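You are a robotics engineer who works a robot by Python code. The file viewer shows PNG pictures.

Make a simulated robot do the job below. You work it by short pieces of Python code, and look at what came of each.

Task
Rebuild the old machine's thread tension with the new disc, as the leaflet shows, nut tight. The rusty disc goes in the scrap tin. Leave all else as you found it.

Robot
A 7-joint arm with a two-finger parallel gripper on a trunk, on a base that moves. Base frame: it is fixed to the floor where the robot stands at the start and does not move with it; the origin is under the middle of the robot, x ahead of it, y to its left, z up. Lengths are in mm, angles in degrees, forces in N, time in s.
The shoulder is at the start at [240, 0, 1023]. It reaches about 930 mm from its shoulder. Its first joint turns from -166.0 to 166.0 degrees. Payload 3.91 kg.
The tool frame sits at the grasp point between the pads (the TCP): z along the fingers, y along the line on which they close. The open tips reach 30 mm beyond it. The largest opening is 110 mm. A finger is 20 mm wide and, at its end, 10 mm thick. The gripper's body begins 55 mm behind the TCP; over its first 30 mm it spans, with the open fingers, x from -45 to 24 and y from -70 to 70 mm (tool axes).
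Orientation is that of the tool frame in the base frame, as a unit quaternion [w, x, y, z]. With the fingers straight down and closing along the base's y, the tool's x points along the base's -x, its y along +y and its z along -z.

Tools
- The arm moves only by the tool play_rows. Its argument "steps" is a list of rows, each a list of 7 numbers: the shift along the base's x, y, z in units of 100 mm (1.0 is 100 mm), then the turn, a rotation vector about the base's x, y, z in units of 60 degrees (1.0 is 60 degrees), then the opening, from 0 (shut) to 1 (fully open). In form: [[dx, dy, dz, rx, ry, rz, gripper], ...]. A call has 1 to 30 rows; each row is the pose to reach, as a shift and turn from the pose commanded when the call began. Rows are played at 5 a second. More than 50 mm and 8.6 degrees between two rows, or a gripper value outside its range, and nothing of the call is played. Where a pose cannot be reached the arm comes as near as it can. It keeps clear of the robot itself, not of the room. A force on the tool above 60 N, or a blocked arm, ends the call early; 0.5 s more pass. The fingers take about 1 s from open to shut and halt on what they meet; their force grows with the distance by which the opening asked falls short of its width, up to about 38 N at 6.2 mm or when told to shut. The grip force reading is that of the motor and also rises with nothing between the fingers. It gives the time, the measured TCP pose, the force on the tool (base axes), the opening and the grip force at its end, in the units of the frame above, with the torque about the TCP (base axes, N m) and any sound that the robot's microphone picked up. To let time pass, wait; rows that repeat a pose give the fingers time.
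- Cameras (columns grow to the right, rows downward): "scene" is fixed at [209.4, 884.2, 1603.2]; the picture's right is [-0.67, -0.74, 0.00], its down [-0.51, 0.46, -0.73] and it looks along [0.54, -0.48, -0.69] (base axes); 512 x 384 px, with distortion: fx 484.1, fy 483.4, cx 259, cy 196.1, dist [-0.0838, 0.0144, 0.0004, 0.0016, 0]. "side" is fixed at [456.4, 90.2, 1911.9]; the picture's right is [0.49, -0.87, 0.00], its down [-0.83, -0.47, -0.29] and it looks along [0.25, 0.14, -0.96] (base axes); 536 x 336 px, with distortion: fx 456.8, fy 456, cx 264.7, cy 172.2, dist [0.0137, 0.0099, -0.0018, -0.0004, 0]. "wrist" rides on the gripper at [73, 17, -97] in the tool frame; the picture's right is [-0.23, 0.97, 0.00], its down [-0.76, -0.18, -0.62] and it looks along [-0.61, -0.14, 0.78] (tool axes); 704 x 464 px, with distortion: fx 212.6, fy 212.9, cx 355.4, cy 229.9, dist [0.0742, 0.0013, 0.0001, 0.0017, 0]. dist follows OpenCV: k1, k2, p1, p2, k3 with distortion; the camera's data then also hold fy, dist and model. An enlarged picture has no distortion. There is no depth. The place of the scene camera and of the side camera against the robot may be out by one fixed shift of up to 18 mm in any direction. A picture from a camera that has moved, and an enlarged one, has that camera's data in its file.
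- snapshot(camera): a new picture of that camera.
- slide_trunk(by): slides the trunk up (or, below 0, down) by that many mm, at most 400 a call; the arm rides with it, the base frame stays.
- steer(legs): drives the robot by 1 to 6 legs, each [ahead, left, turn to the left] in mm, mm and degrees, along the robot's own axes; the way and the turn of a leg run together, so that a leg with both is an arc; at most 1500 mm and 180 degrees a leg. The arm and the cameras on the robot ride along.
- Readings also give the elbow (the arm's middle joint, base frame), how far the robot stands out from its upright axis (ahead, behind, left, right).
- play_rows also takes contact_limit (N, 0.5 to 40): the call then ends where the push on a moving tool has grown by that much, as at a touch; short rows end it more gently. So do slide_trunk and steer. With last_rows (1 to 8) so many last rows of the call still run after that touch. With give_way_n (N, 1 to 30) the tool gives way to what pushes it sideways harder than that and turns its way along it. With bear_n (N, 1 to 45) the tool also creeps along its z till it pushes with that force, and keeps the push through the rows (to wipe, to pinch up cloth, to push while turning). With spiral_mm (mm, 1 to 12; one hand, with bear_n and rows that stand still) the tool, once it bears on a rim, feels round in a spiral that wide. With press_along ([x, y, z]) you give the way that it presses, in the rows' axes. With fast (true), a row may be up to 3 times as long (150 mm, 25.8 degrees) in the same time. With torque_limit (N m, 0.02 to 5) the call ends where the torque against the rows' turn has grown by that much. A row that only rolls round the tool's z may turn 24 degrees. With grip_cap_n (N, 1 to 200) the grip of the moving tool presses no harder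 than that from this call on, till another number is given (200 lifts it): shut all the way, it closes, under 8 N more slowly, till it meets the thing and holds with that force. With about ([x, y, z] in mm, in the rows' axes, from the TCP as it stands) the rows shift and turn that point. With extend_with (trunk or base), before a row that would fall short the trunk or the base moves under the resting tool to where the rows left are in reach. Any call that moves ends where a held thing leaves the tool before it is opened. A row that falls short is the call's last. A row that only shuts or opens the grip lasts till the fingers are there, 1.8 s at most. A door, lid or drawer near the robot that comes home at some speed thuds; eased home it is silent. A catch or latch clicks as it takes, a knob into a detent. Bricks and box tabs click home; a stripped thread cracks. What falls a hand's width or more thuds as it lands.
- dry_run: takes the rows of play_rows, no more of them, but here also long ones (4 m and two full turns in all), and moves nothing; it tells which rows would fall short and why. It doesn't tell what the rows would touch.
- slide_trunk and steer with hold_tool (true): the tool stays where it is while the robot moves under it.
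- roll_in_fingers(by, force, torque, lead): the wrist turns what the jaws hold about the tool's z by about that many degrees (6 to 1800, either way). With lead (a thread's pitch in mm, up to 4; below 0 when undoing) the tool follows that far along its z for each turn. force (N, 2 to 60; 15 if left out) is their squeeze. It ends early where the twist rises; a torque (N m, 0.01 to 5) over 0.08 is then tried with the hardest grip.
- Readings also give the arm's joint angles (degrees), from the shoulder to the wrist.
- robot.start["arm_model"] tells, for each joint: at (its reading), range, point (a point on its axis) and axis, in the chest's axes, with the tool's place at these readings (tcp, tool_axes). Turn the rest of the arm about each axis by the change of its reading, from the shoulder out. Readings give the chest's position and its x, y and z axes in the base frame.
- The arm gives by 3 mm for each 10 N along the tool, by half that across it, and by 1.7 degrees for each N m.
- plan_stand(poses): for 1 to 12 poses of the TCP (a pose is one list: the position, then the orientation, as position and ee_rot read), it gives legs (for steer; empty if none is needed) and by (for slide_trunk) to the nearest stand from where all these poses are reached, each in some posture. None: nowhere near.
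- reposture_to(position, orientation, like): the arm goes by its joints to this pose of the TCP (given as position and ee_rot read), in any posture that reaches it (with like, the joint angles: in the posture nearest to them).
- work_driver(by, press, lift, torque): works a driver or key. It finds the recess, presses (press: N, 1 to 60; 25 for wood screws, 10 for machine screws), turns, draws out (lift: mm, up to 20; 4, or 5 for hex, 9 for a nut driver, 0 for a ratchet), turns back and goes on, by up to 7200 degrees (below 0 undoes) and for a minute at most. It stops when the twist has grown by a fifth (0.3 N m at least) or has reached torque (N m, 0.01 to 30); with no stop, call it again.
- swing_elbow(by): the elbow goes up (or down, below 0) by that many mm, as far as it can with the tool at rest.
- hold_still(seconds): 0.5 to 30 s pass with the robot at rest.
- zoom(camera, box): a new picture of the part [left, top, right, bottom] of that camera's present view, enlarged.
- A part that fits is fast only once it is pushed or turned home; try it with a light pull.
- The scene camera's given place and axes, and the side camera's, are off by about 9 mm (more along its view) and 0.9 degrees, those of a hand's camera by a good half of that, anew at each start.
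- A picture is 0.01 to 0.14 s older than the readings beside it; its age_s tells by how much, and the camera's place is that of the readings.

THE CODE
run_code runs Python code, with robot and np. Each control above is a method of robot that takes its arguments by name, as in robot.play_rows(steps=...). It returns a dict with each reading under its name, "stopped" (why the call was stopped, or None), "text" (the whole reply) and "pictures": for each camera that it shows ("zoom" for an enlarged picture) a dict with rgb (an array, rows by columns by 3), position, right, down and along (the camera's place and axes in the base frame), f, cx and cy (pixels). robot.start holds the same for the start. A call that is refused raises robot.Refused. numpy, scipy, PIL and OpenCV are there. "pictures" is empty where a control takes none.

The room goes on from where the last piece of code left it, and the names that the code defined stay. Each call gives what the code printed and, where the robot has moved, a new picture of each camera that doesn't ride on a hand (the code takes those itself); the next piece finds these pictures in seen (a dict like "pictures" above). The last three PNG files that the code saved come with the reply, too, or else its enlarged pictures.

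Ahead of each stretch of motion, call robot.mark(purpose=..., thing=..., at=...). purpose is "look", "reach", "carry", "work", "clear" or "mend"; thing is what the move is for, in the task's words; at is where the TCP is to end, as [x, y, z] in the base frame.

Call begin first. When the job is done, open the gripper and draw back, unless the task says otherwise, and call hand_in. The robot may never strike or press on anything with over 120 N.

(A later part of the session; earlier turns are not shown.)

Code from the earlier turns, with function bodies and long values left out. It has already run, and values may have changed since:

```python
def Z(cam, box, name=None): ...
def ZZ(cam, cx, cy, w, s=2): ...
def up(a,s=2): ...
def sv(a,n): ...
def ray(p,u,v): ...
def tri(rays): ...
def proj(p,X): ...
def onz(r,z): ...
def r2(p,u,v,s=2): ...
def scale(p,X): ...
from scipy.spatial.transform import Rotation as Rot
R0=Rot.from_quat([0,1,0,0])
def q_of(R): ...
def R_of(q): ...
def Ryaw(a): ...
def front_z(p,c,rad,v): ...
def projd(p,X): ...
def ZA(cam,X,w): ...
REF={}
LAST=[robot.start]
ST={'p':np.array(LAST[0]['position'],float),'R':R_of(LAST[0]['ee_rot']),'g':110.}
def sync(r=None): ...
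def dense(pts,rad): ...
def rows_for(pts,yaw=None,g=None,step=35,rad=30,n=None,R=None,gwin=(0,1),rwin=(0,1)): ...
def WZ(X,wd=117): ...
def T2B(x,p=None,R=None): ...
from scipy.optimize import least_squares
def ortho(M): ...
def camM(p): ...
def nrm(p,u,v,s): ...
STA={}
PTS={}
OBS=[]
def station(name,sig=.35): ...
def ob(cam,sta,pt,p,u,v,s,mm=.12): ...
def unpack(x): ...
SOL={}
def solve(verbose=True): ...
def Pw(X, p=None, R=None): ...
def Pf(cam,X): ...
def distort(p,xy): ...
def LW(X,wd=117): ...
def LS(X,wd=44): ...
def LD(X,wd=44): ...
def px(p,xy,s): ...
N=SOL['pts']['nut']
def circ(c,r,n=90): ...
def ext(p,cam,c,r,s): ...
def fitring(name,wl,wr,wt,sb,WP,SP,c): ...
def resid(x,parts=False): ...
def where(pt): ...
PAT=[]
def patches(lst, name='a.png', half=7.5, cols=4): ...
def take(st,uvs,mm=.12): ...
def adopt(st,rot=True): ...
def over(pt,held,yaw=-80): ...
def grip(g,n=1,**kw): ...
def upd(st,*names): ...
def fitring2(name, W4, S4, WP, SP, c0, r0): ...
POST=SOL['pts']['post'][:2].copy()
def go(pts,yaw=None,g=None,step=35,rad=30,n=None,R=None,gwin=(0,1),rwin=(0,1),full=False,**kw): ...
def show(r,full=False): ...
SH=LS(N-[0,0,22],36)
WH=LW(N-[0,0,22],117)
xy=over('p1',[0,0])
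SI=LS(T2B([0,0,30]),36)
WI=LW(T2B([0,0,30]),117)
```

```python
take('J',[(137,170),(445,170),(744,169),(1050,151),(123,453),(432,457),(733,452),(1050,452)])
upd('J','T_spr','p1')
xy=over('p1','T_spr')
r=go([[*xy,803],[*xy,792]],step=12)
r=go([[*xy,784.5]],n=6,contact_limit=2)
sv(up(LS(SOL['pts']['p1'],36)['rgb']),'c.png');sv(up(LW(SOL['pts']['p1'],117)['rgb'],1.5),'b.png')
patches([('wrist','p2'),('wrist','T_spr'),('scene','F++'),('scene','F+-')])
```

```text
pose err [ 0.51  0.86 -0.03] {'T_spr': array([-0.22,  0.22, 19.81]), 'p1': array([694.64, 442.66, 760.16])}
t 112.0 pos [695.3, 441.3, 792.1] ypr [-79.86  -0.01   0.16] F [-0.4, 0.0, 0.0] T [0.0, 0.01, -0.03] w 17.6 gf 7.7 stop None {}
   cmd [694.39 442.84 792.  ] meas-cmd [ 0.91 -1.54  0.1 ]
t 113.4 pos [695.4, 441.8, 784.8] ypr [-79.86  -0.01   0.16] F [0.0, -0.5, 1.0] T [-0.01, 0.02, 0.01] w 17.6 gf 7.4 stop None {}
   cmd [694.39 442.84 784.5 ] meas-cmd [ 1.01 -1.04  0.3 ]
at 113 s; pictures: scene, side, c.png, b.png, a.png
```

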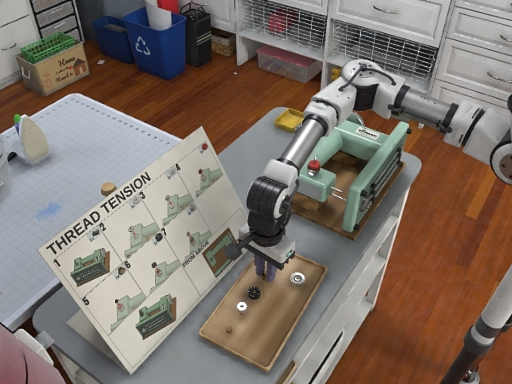

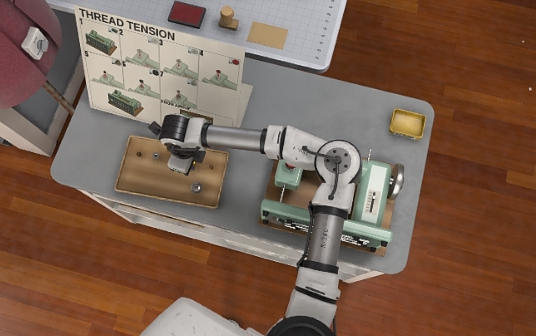

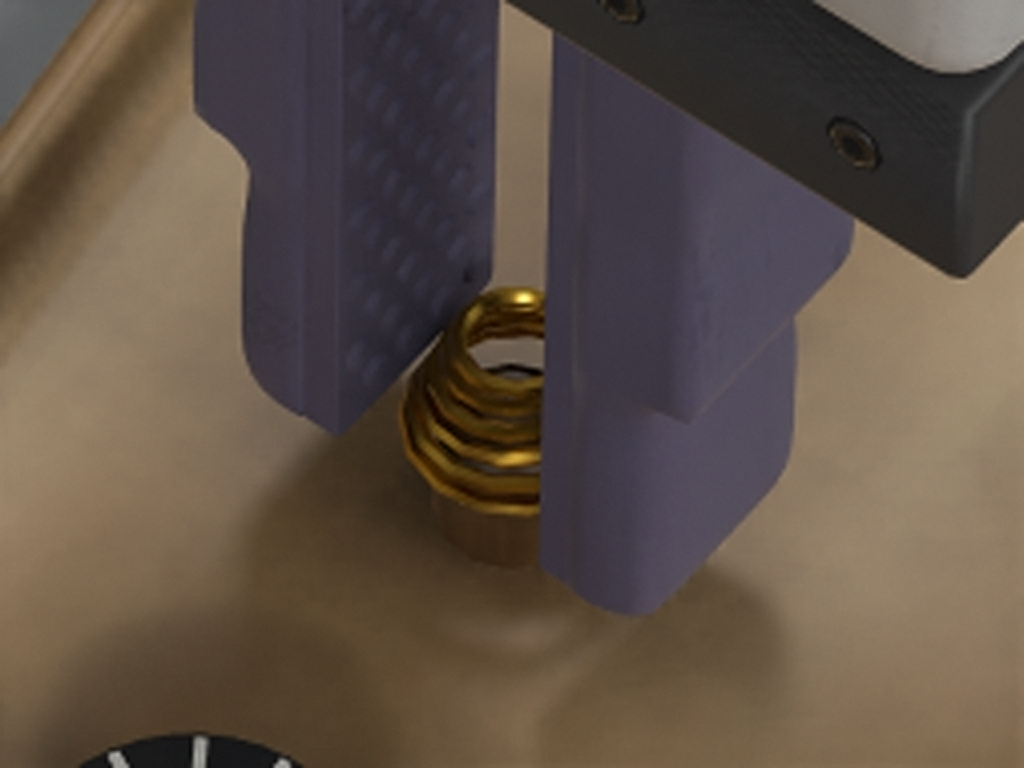

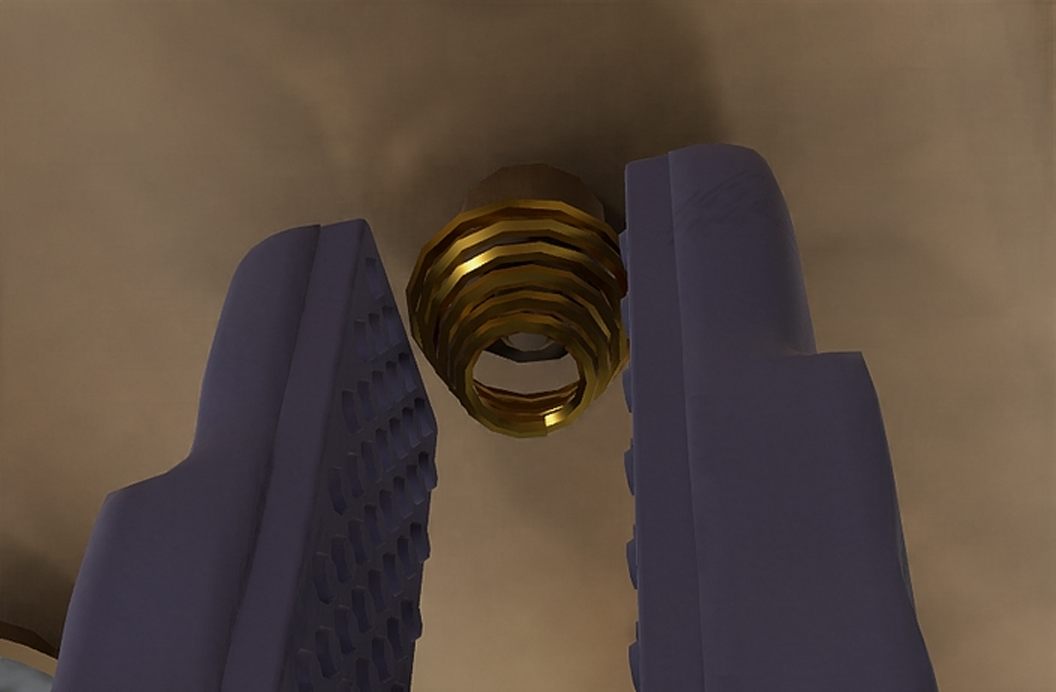

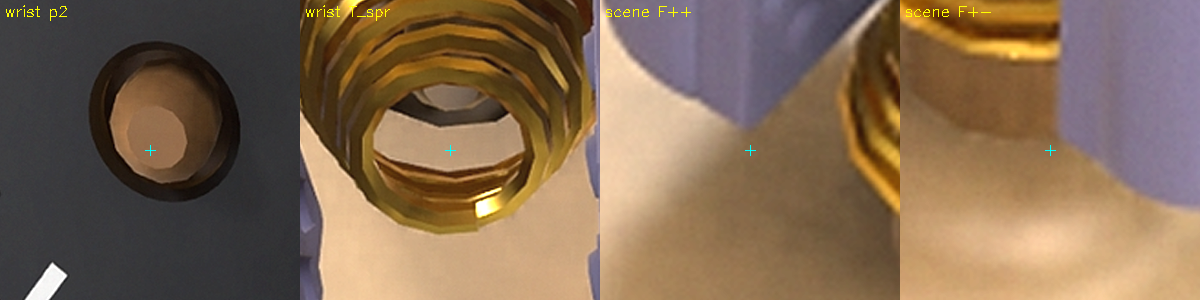

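```python
r=go([[xy[0]+.2,xy[1]+.4,779.5]],n=8,contact_limit=1.5)
sv(up(LS(SOL['pts']['p1'],36)['rgb']),'c.png');sv(up(LW(SOL['pts']['p1'],117)['rgb'],1.5),'b.png')
station('K',sig=.8)
patches([('wrist','p2'),('wrist','T_spr'),('scene','F++'),('scene','F+-')])
```

```text
t 114.5 pos [695.4, 441.8, 784.6] ypr [-79.86  -0.01   0.16] F [0.0, 0.0, 0.3] T [0.02, 0.0, -0.02] w 17.6 gf 7.6 stop stopped in row 3: the force on the tool changed by as much as was asked; the commanded pose now lies on the row's line, as far along as the tool got {}
   cmd [694.39 442.84 784.5 ] meas-cmd [ 1.01 -1.04  0.1 ]
at 114 s; pictures: scene, side, c.png, b.png, a.png
```

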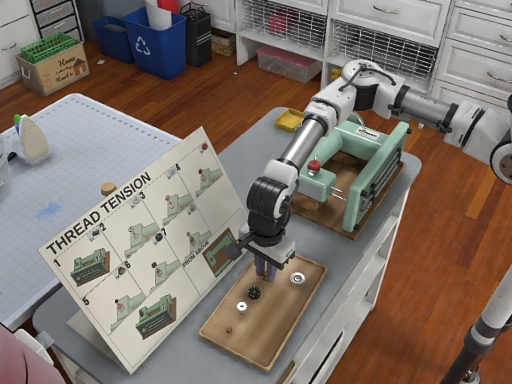

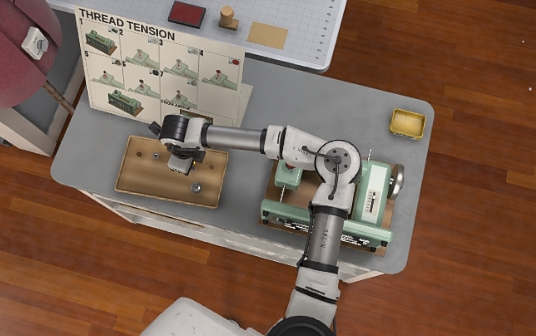

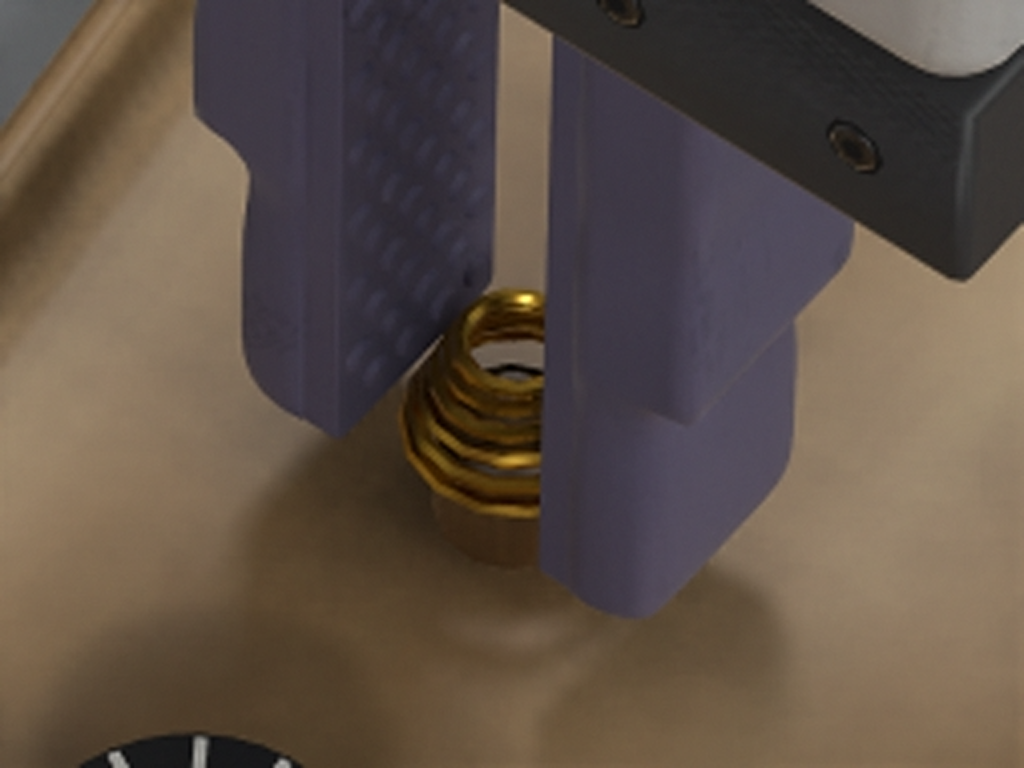

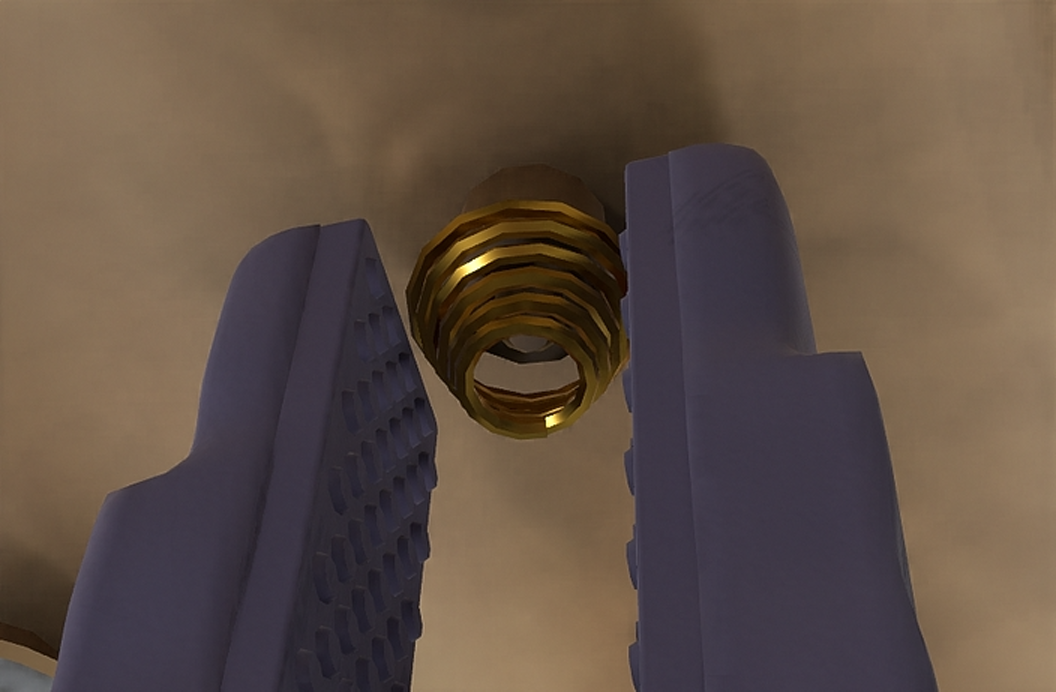

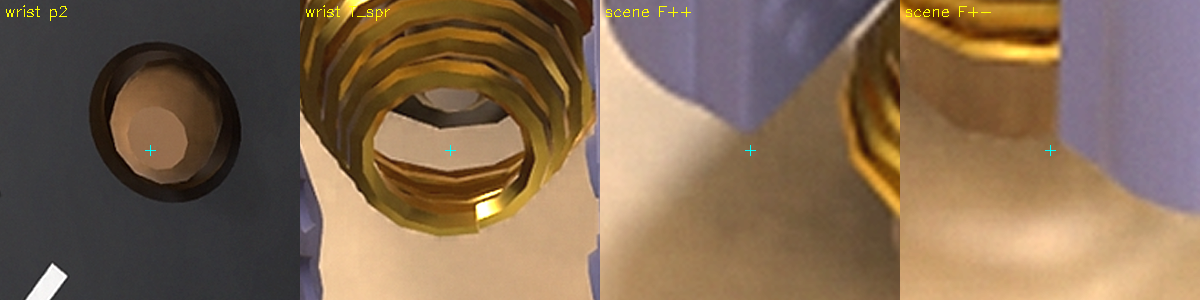

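```python
take('K',[(157,137),None,(748,135),(1057,138)])
robot.mark(purpose='clear',thing='spring',at=[*xy,830])
grip(28)
sv(up(LS(SOL['pts']['p1'],36)['rgb']),'c.png')
robot.mark(purpose='reach',thing='red felt washer',at=[*POST,901.5])
r=go([[*xy,930],[*POST,990],[*POST,922]],yaw=-80,g=36,rad=[70,40],step=40,gwin=(.2,.8))
station('L',sig=.6)
PTS['sprpeg']=SOL['pts']['p1']+[0,0,5]
patches([('wrist','post'),('wrist','F++'),('wrist','F+-'),('scene','F++'),('scene','F+-'),('scene','F-+'),('scene','sprpeg'),('side','sprpeg')])
sv(up(LW(N-[0,0,25],117)['rgb'],1.5),'b.png')
```

```text
t 115.0 pos [695.4, 441.8, 784.6] ypr [-79.86  -0.01   0.16] F [-0.3, 0.4, -0.2] T [0.03, 0.0, 0.02] w 27.8 gf 0.0 stop None {'mean force': [-0.05, 0.25, -0.22]}
t 118.8 pos [793.5, 199.4, 921.2] ypr [-79.77  -0.5    0.12] F [-0.6, 0.0, -0.5] T [0.02, -0.02, 0.02] w 36.9 gf 0.2 stop None {}
   cmd [792.64 200.64 922.  ] meas-cmd [ 0.86 -1.24 -0.8 ]
at 119 s; pictures: scene, side, c.png, a.png, b.png
```

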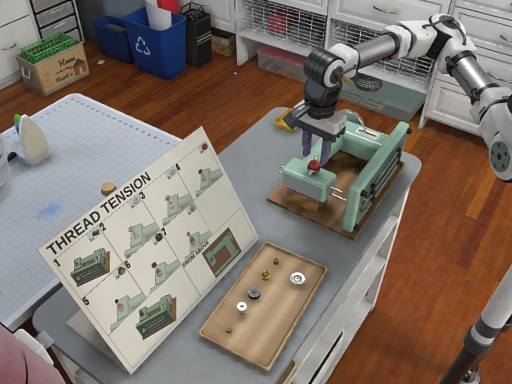

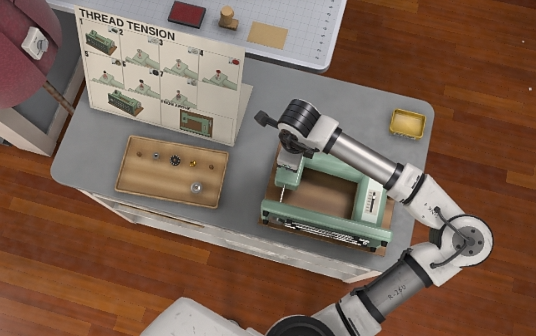

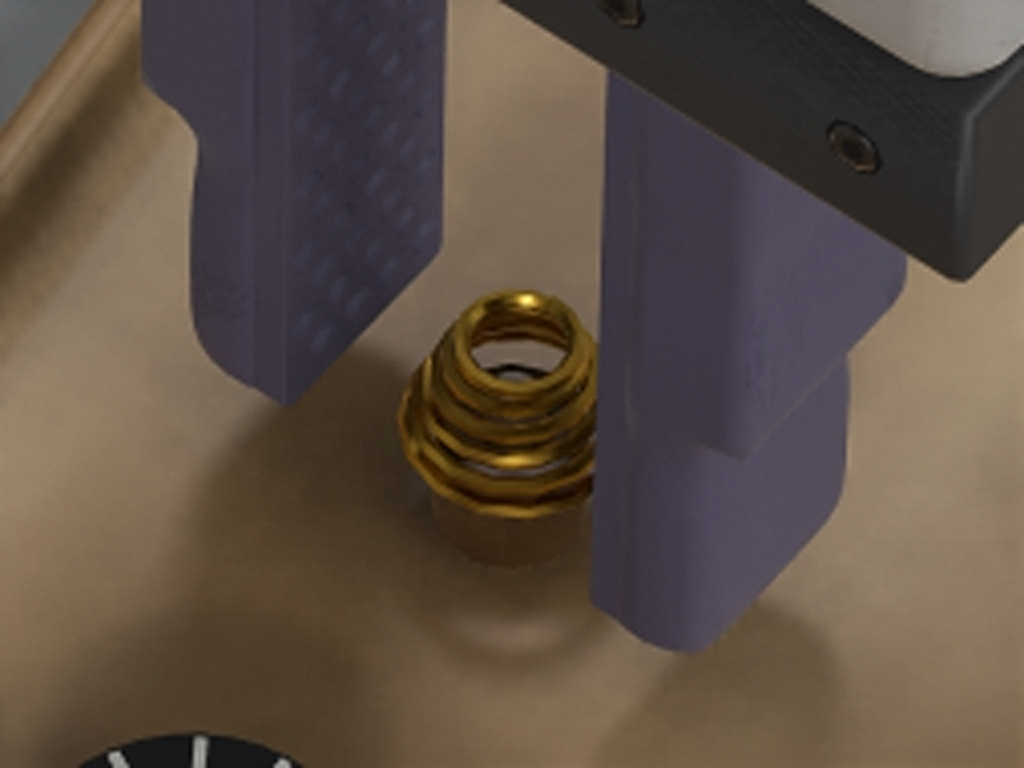

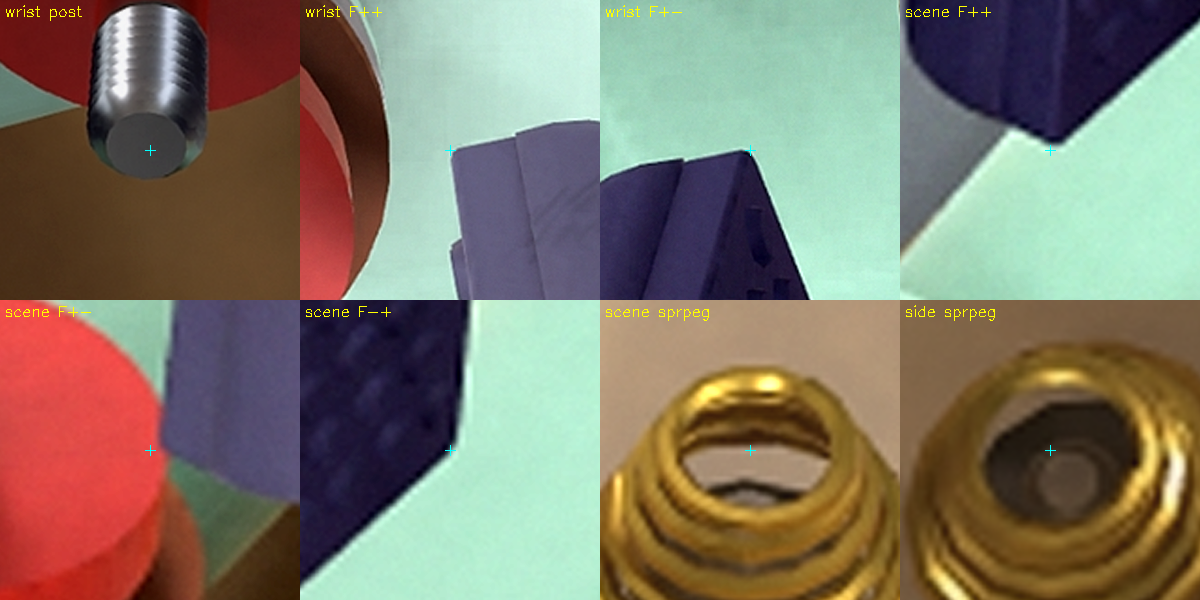

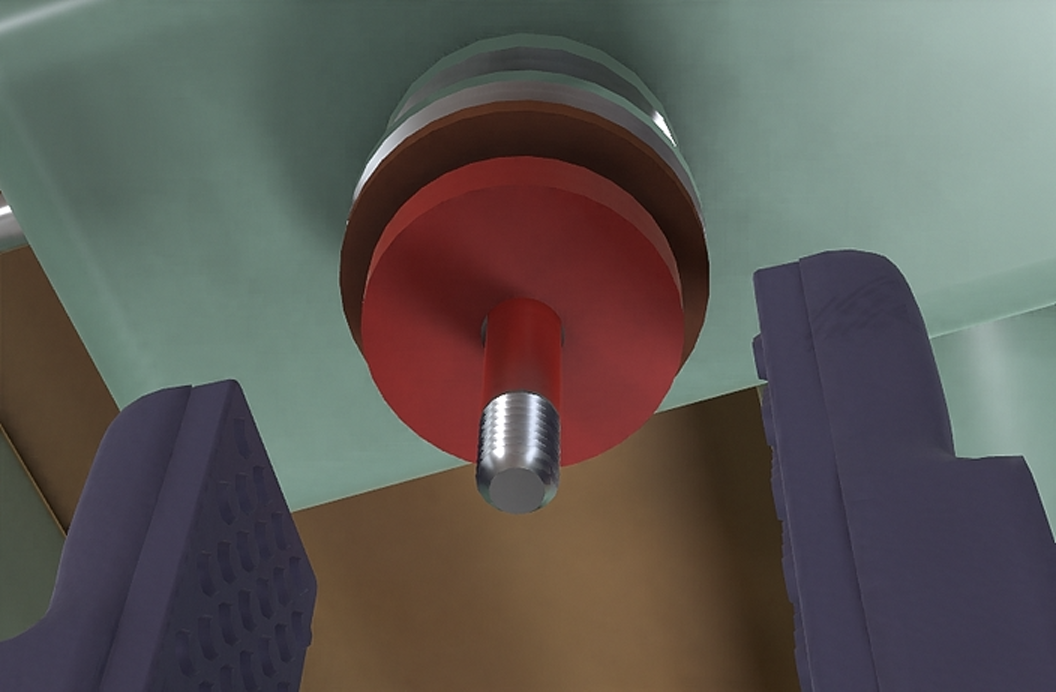

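```python
def adopt(st,rot=False,k=1.):
    p,M=SOL['sta'][st]; e=p+M@[0,0,30]-T2B([0,0,30]); ST['p']=ST['p']+k*e; return e
def upd(st,*names,k=1.):
    STA[st].setdefault('rsig',.2)
    solve(False); print('tip err',adopt(st,k=k),'rot',(Rot.from_matrix(SOL['sta'][st][1])*R0.inv()).as_euler('ZYX',degrees=True),{n:SOL['pts'][n] for n in names})
for s_ in STA.values(): s_['rsig']=max(s_.get('rsig',0),.15)
take('L',[(146,145),(450,150),(749,150),(1058,147),(160,452),(456,453),(754,445),(1057,445)])
upd('L','post','sprpeg','p1','p0','p5',k=.6)
POST=SOL['pts']['post'][:2].copy()
r=go([[*POST,901.2]],step=8)
r=grip(0,grip_cap_n=12)
station('M',sig=.6)
patches([('wrist','post'),('scene','F++'),('scene','F+-')])
SM=LS(N-[0,0,22],36);sv(up(SM['rgb']),'c.png')
WM=LW(N-[0,0,25],117);sv(up(WM['rgb'],1.5),'b.png')
```

```text
tip err [ 0.04 -0.61 -0.42] rot [-79.98   0.02   0.03] {'post': array([792.61, 200.67, 899.81]), 'sprpeg': array([694.83, 442.42, 765.09]), 'p1': array([694.66, 442.7 , 759.96]), 'p0': array([711.  , 395.35, 759.91]), 'p5': array([641.22, 398.03, 759.87])}
t 120.0 pos [793.3, 199.9, 901.8] ypr [-79.77  -0.34   0.13] F [-0.6, 0.5, -0.1] T [-0.02, -0.04, -0.01] w 36.9 gf 0.1 stop None {}
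   cmd [792.61 200.67 901.2 ] meas-cmd [ 0.69 -0.77  0.6 ]
t 121.3 pos [793.3, 199.9, 901.8] ypr [-79.77  -0.34   0.13] F [0.2, 0.9, -0.3] T [-0.02, 0.03, 0.04] w 25.5 gf 9.6 stop None {'mean force': [-0.05, 0.01, -0.1]}
at 121 s; pictures: scene, side, a.png, c.png, b.png
```

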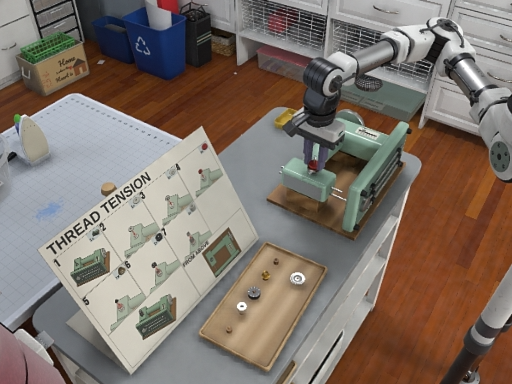

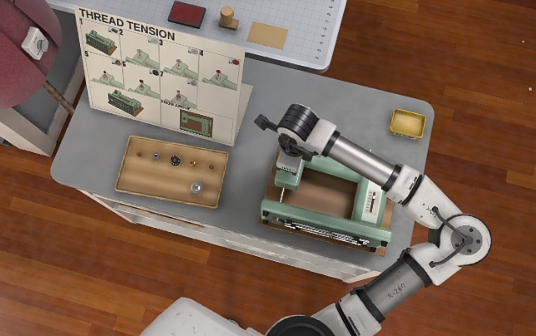

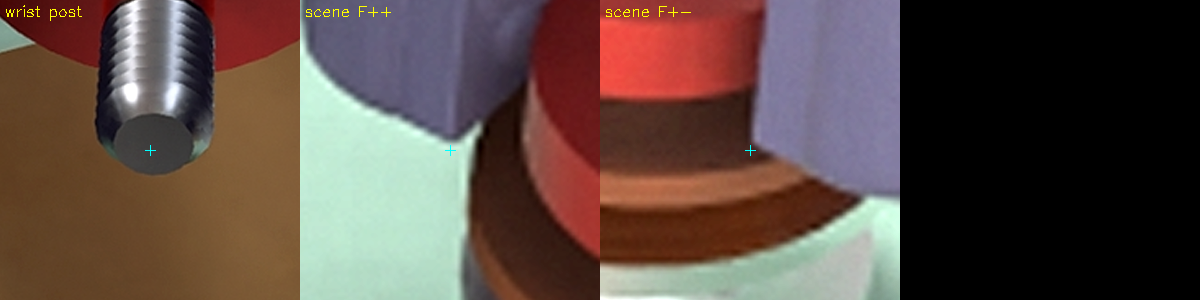

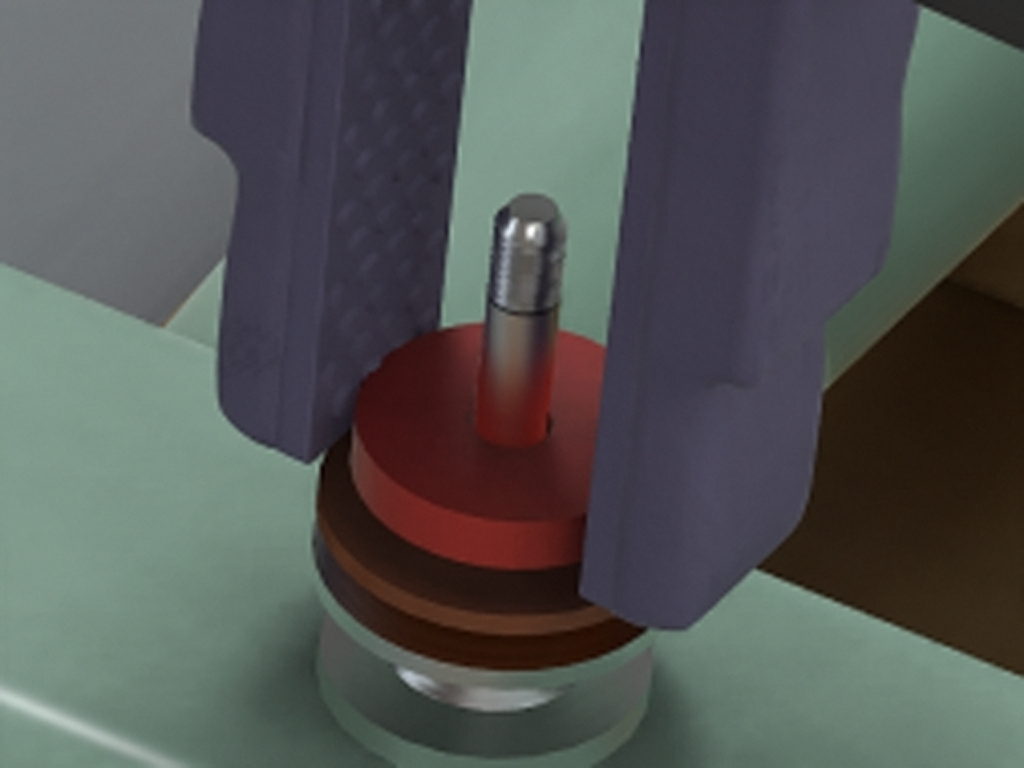

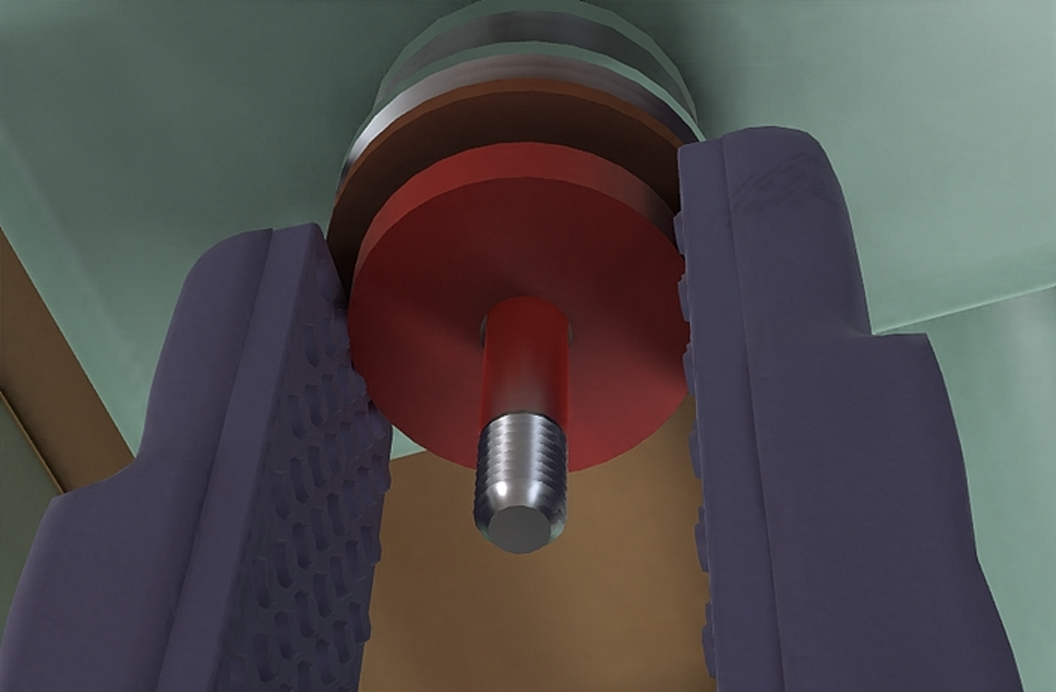

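```python
take('M',[(153,144),(451,142),(754,145)]); STA['M']['rsig']=.2
xy=over('p0',[0,0])
robot.mark(purpose='carry',thing='red felt washer',at=[*xy,784.5])
r=go([ST['p']+[0,0,38]],step=9)
print(r['text'] if r['stopped'] else '')
if not r['stopped'] and r['grip_width']>24:
    r=go([[*POST,965],[*xy,925],[*xy,820]],yaw=-80,rad=[24,70],step=36)
    station('N',sig=.6)
    PTS['T_felt']=np.array([0,0,24.6])
    patches([('wrist','p0'),('wrist','sprpeg'),('wrist','p5'),('wrist','T_felt'),('scene','F++'),('scene','F+-'),('scene','T_felt'),('scene','p0')])
    sv(up(LS(N-[0,0,28],36)['rgb']),'c.png')
    W_new=LW(SOL['pts']['p5'],90); pose_Wnew='N'; sv(up(W_new['rgb'],1.5),'b.png')
```

```text
t 123.0 pos [792.2, 199.2, 940.6] ypr [-79.77  -0.34   0.13] F [-0.1, 0.2, 0.4] T [0.0, 0.0, 0.01] w 25.5 gf 10.1 stop None {}
   cmd [792.61 200.67 939.2 ] meas-cmd [-0.41 -1.47  1.4 ]

t 126.1 pos [712.2, 394.5, 821.4] ypr [-79.86  -0.34   0.13] F [0.0, -1.1, -0.1] T [0.04, 0.01, 0.04] w 25.5 gf 9.5 stop None {}
   cmd [711.   395.35 820.  ] meas-cmd [ 1.2  -0.85  1.4 ]
at 126 s; pictures: scene, side, a.png, c.png, b.png
```

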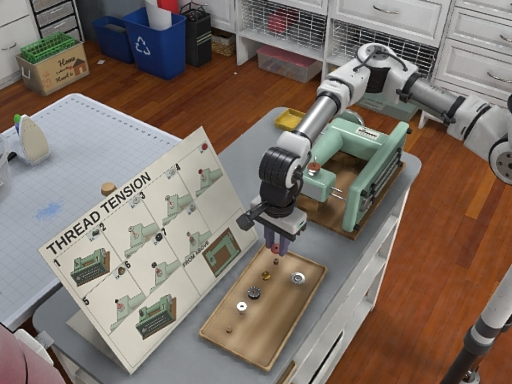

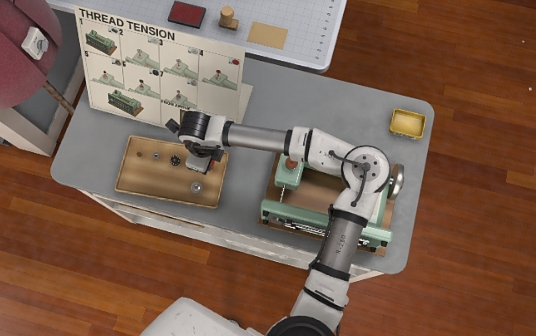

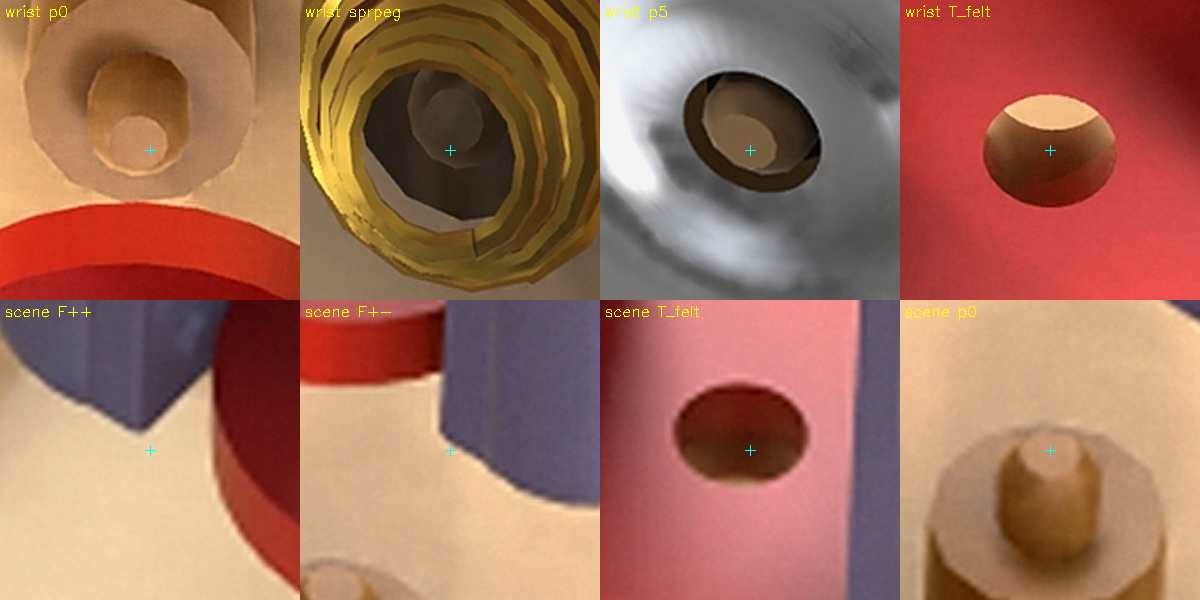

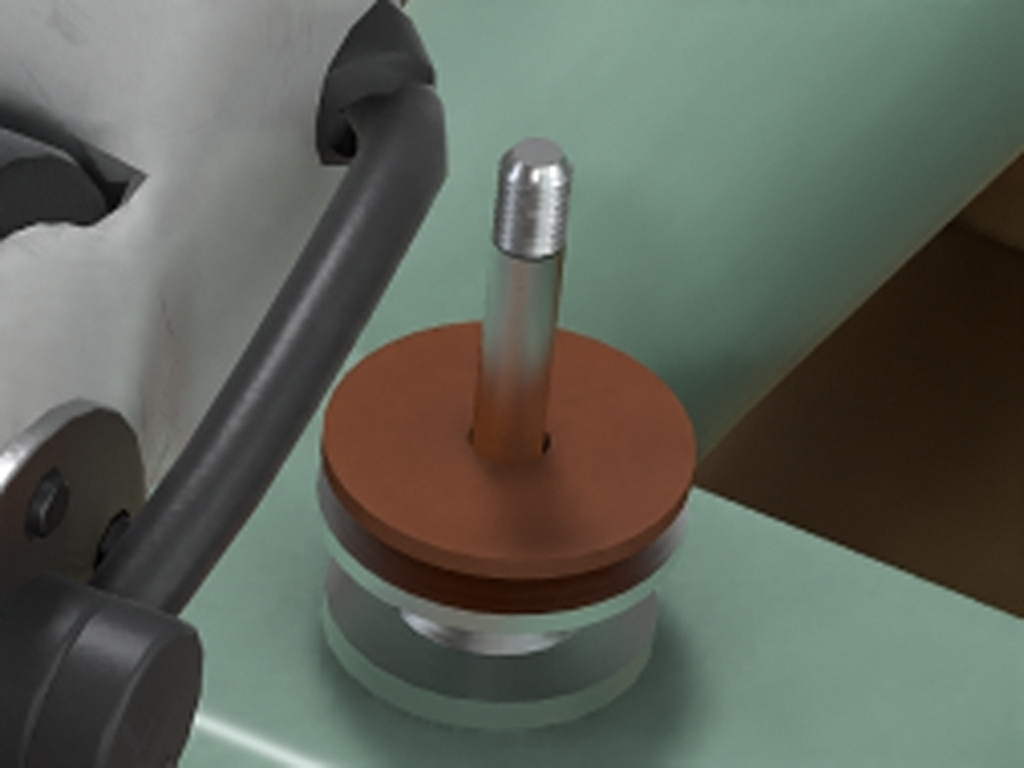

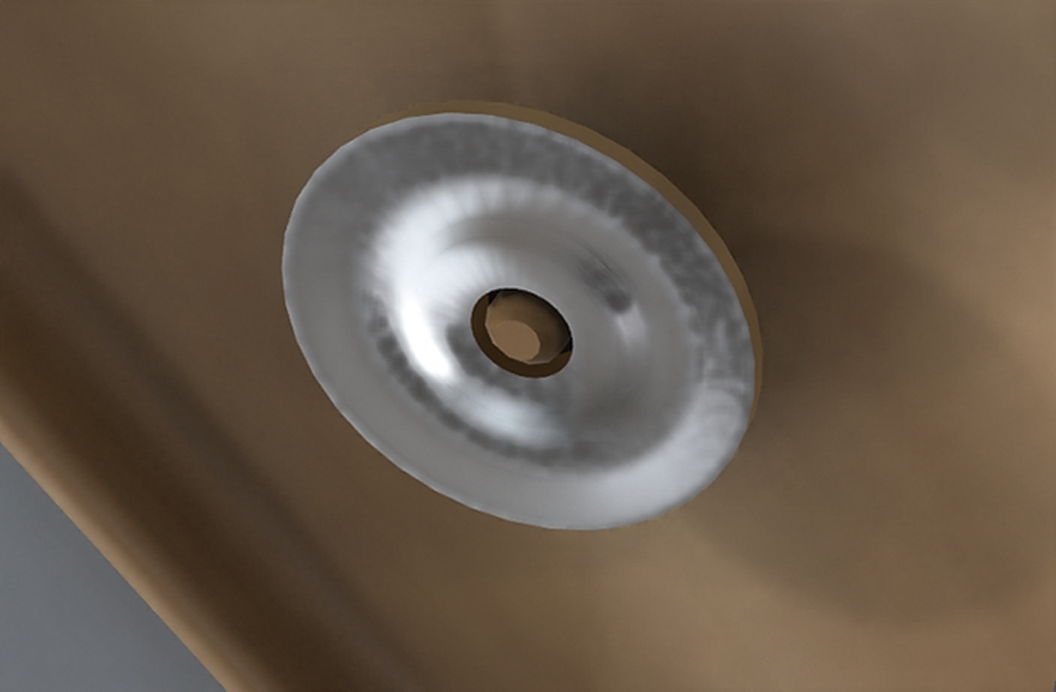

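```python
take('N',[(138,143),(440,146),(747,142),(1049.5,150.5),(138,435),(439,435),(741,434),(1049,452)])
upd('N','p0','T_felt','p5')
S_new=REF['s5']
def fitring3(name,views,c0,r0,reg=.6):
    def f(x):
        o=[]
        for E,P_,cam,s in views:
            a,b=ext(P_,cam,x[:3],x[3],s)
            o+=[m-e for m,e in zip((a[0],b[0],a[1],b[1]),E) if e is not None]
        return o+list((x[:2]-c0[:2])/reg)
    s=least_squares(f,[*c0,r0]); print(name,s.x[:3],'dia',round(2*s.x[3],2),s.fun); return s.x
Sn=ZZ('scene',297,279,30)
rim=fitring3('new rim top',[((282,754,113,530),W_new,'wrist',1.5),((310,742,191,544),Sn,'scene',2)],SOL['pts']['p5'],15.5)
hole=fitring3('new hole',[((471,573,288,378),W_new,'wrist',1.5),((480,573,326,404),Sn,'scene',2)],SOL['pts']['p5'],3.3)
xy=over('p0','T_felt')
r=go([[*xy,806],[*xy,796]],step=12)
r=go([[*xy,786.3]],n=7,contact_limit=2.5)
sv(up(LS(SOL['pts']['p0'],36)['rgb']),'c.png');sv(up(LW(SOL['pts']['p0'],117)['rgb'],1.5),'b.png')
station('O',sig=.8)
patches([('wrist','sprpeg'),('wrist','T_felt'),('scene','F++'),('scene','T_felt')])
```

```text
tip err [0.58 0.09 0.55] rot [-79.96  -0.07  -0.1 ] {'p0': array([710.9 , 395.38, 759.7 ]), 'T_felt': array([-0.05, -0.04, 24.62]), 'p5': array([641.19, 397.98, 759.63])}
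new rim top [641.14 398.02 758.44] dia 31.1 [-0.32  0.41  0.16  1.09 -0.49 -0.31  1.59 -0.58 -0.1   0.06]
new hole [641.16 397.97 758.43] dia 6.75 [-0.22  0.17  0.82  1.2  -1.16 -0.39  1.7  -0.18 -0.06 -0.02]
t 127.4 pos [710.5, 394.7, 795.9] ypr [-79.86  -0.34   0.13] F [-0.2, 0.5, 0.2] T [0.02, 0.0, -0.03] w 25.5 gf 9.7 stop None {}
   cmd [710.93 395.44 796.  ] meas-cmd [-0.43 -0.74 -0.1 ]
t 128.9 pos [710.1, 394.8, 787.7] ypr [-79.86  -0.26   0.22] F [0.1, -1.1, 0.0] T [-0.01, -0.01, 0.04] w 25.5 gf 9.7 stop None {}
   cmd [710.93 395.44 786.3 ] meas-cmd [-0.83 -0.64  1.4 ]
at 129 s; pictures: scene, side, c.png, b.png, a.png
```

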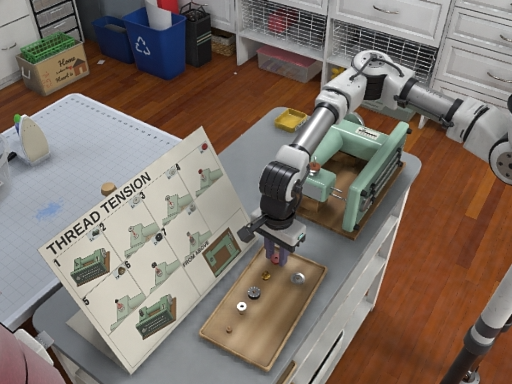

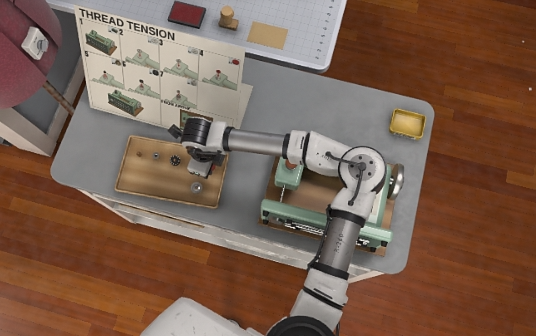

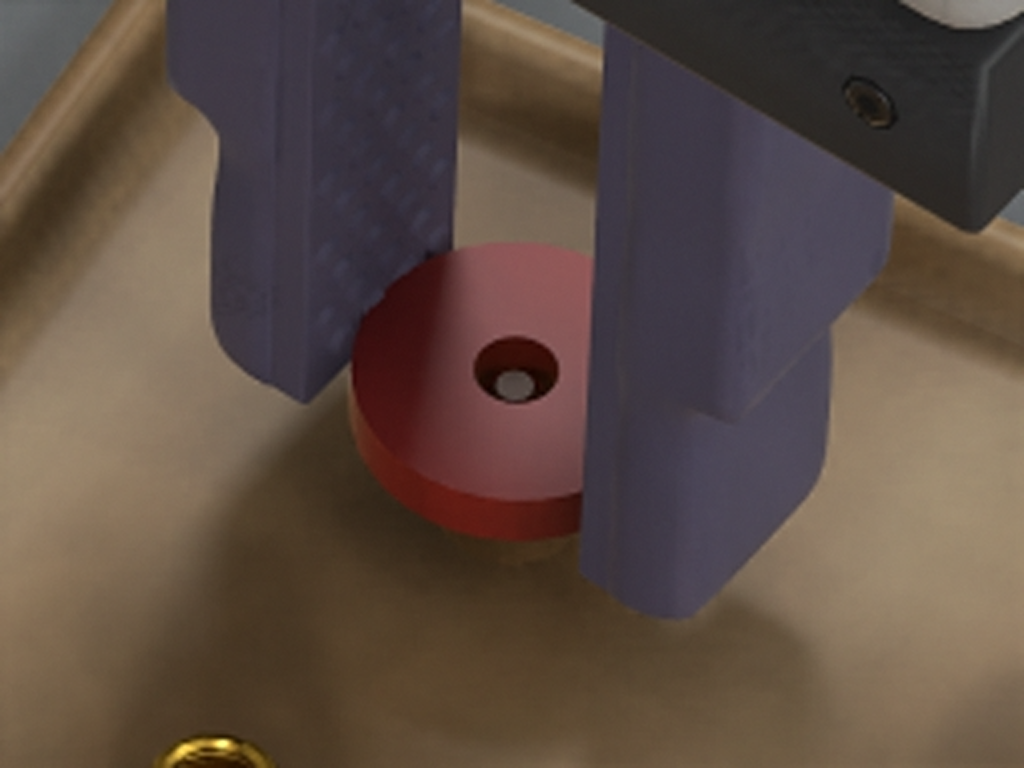

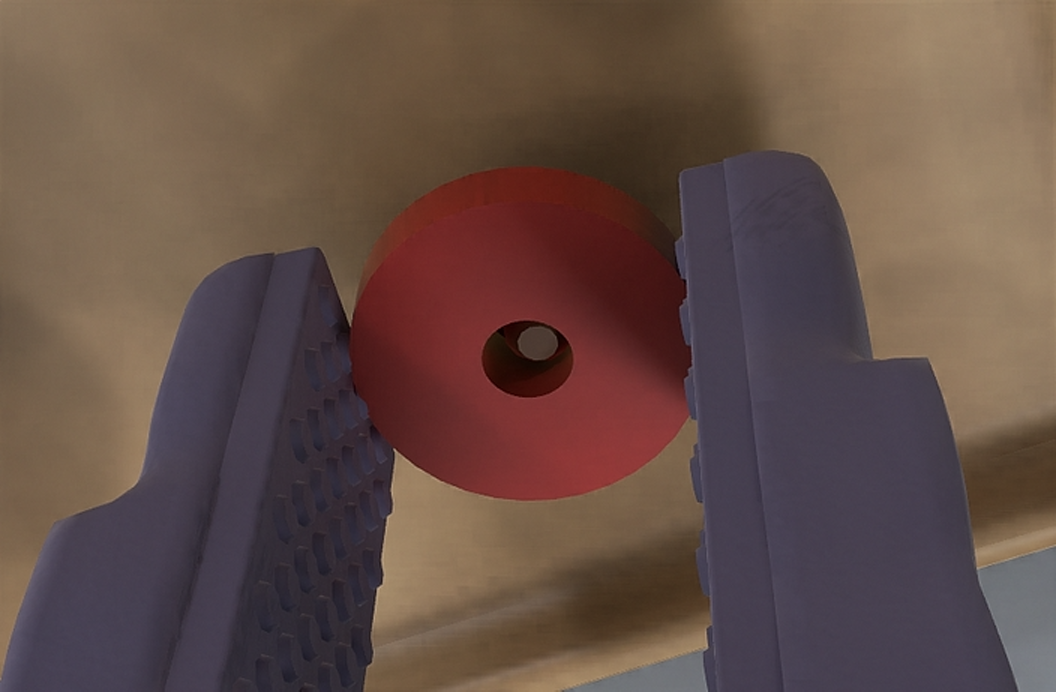

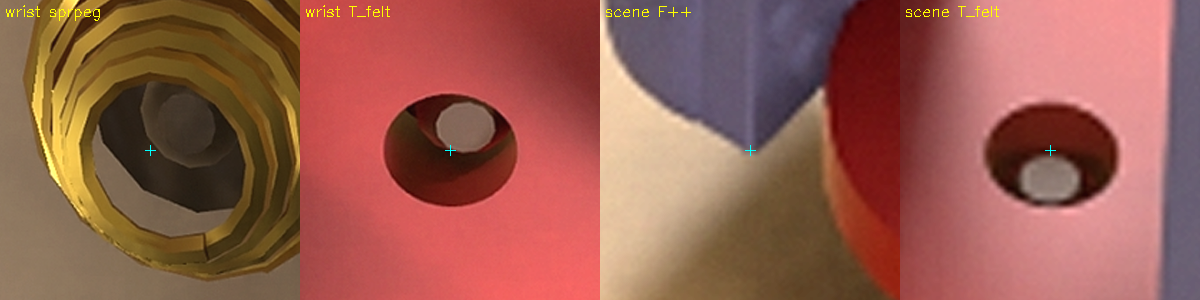

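```python
take('O',[(169,152),(450.5,150),(750,153),(1051,154)]); ob_=None
OBS.append(('wrist','O','p0',PAT[1][2]+(np.array([466,127])%300-150)*PAT[1][3],.12))
upd('O','p0',k=.5)
robot.mark(purpose='clear',thing='red felt washer',at=[*xy,830])
grip(36)
robot.mark(purpose='reach',thing='rusty disc',at=[*POST,895.3])
r=go([[*ST['p'][:2],930],[*POST,985],[*POST,915]],yaw=-80,g=41,rad=[65,40],step=40,gwin=(.2,.8))
station('P',sig=.6)
PTS['feltpeg']=SOL['pts']['p0']+[0,0,2.5]
patches([('wrist','post'),('wrist','F++'),('wrist','F+-'),('scene','F++'),('scene','F+-'),('scene','F-+'),('scene','feltpeg'),('side','feltpeg')])
WP=LW(N-[0,0,30],117);sv(up(WP['rgb'],1.5),'b.png')
```

```text
tip err [-0.57  0.43  0.66] rot [-79.92   0.07  -0.  ] {'p0': array([710.99, 395.32, 759.55])}
t 129.7 pos [710.1, 394.9, 787.7] ypr [-79.86  -0.26   0.22] F [-0.1, -0.5, 0.0] T [-0.01, -0.03, 0.02] w 36.3 gf 0.1 stop None {'mean force': [0.02, -0.15, 0.18]}
t 133.2 pos [792.6, 198.3, 915.0] ypr [-79.86  -0.12   0.4 ] F [-1.1, -0.4, 0.4] T [0.02, 0.0, -0.02] w 39.2 gf 0.1 stop None {}
   cmd [792.61 200.67 915.  ] meas-cmd [-0.01 -2.37  0.  ]
at 133 s; pictures: scene, side, a.png, b.png
```

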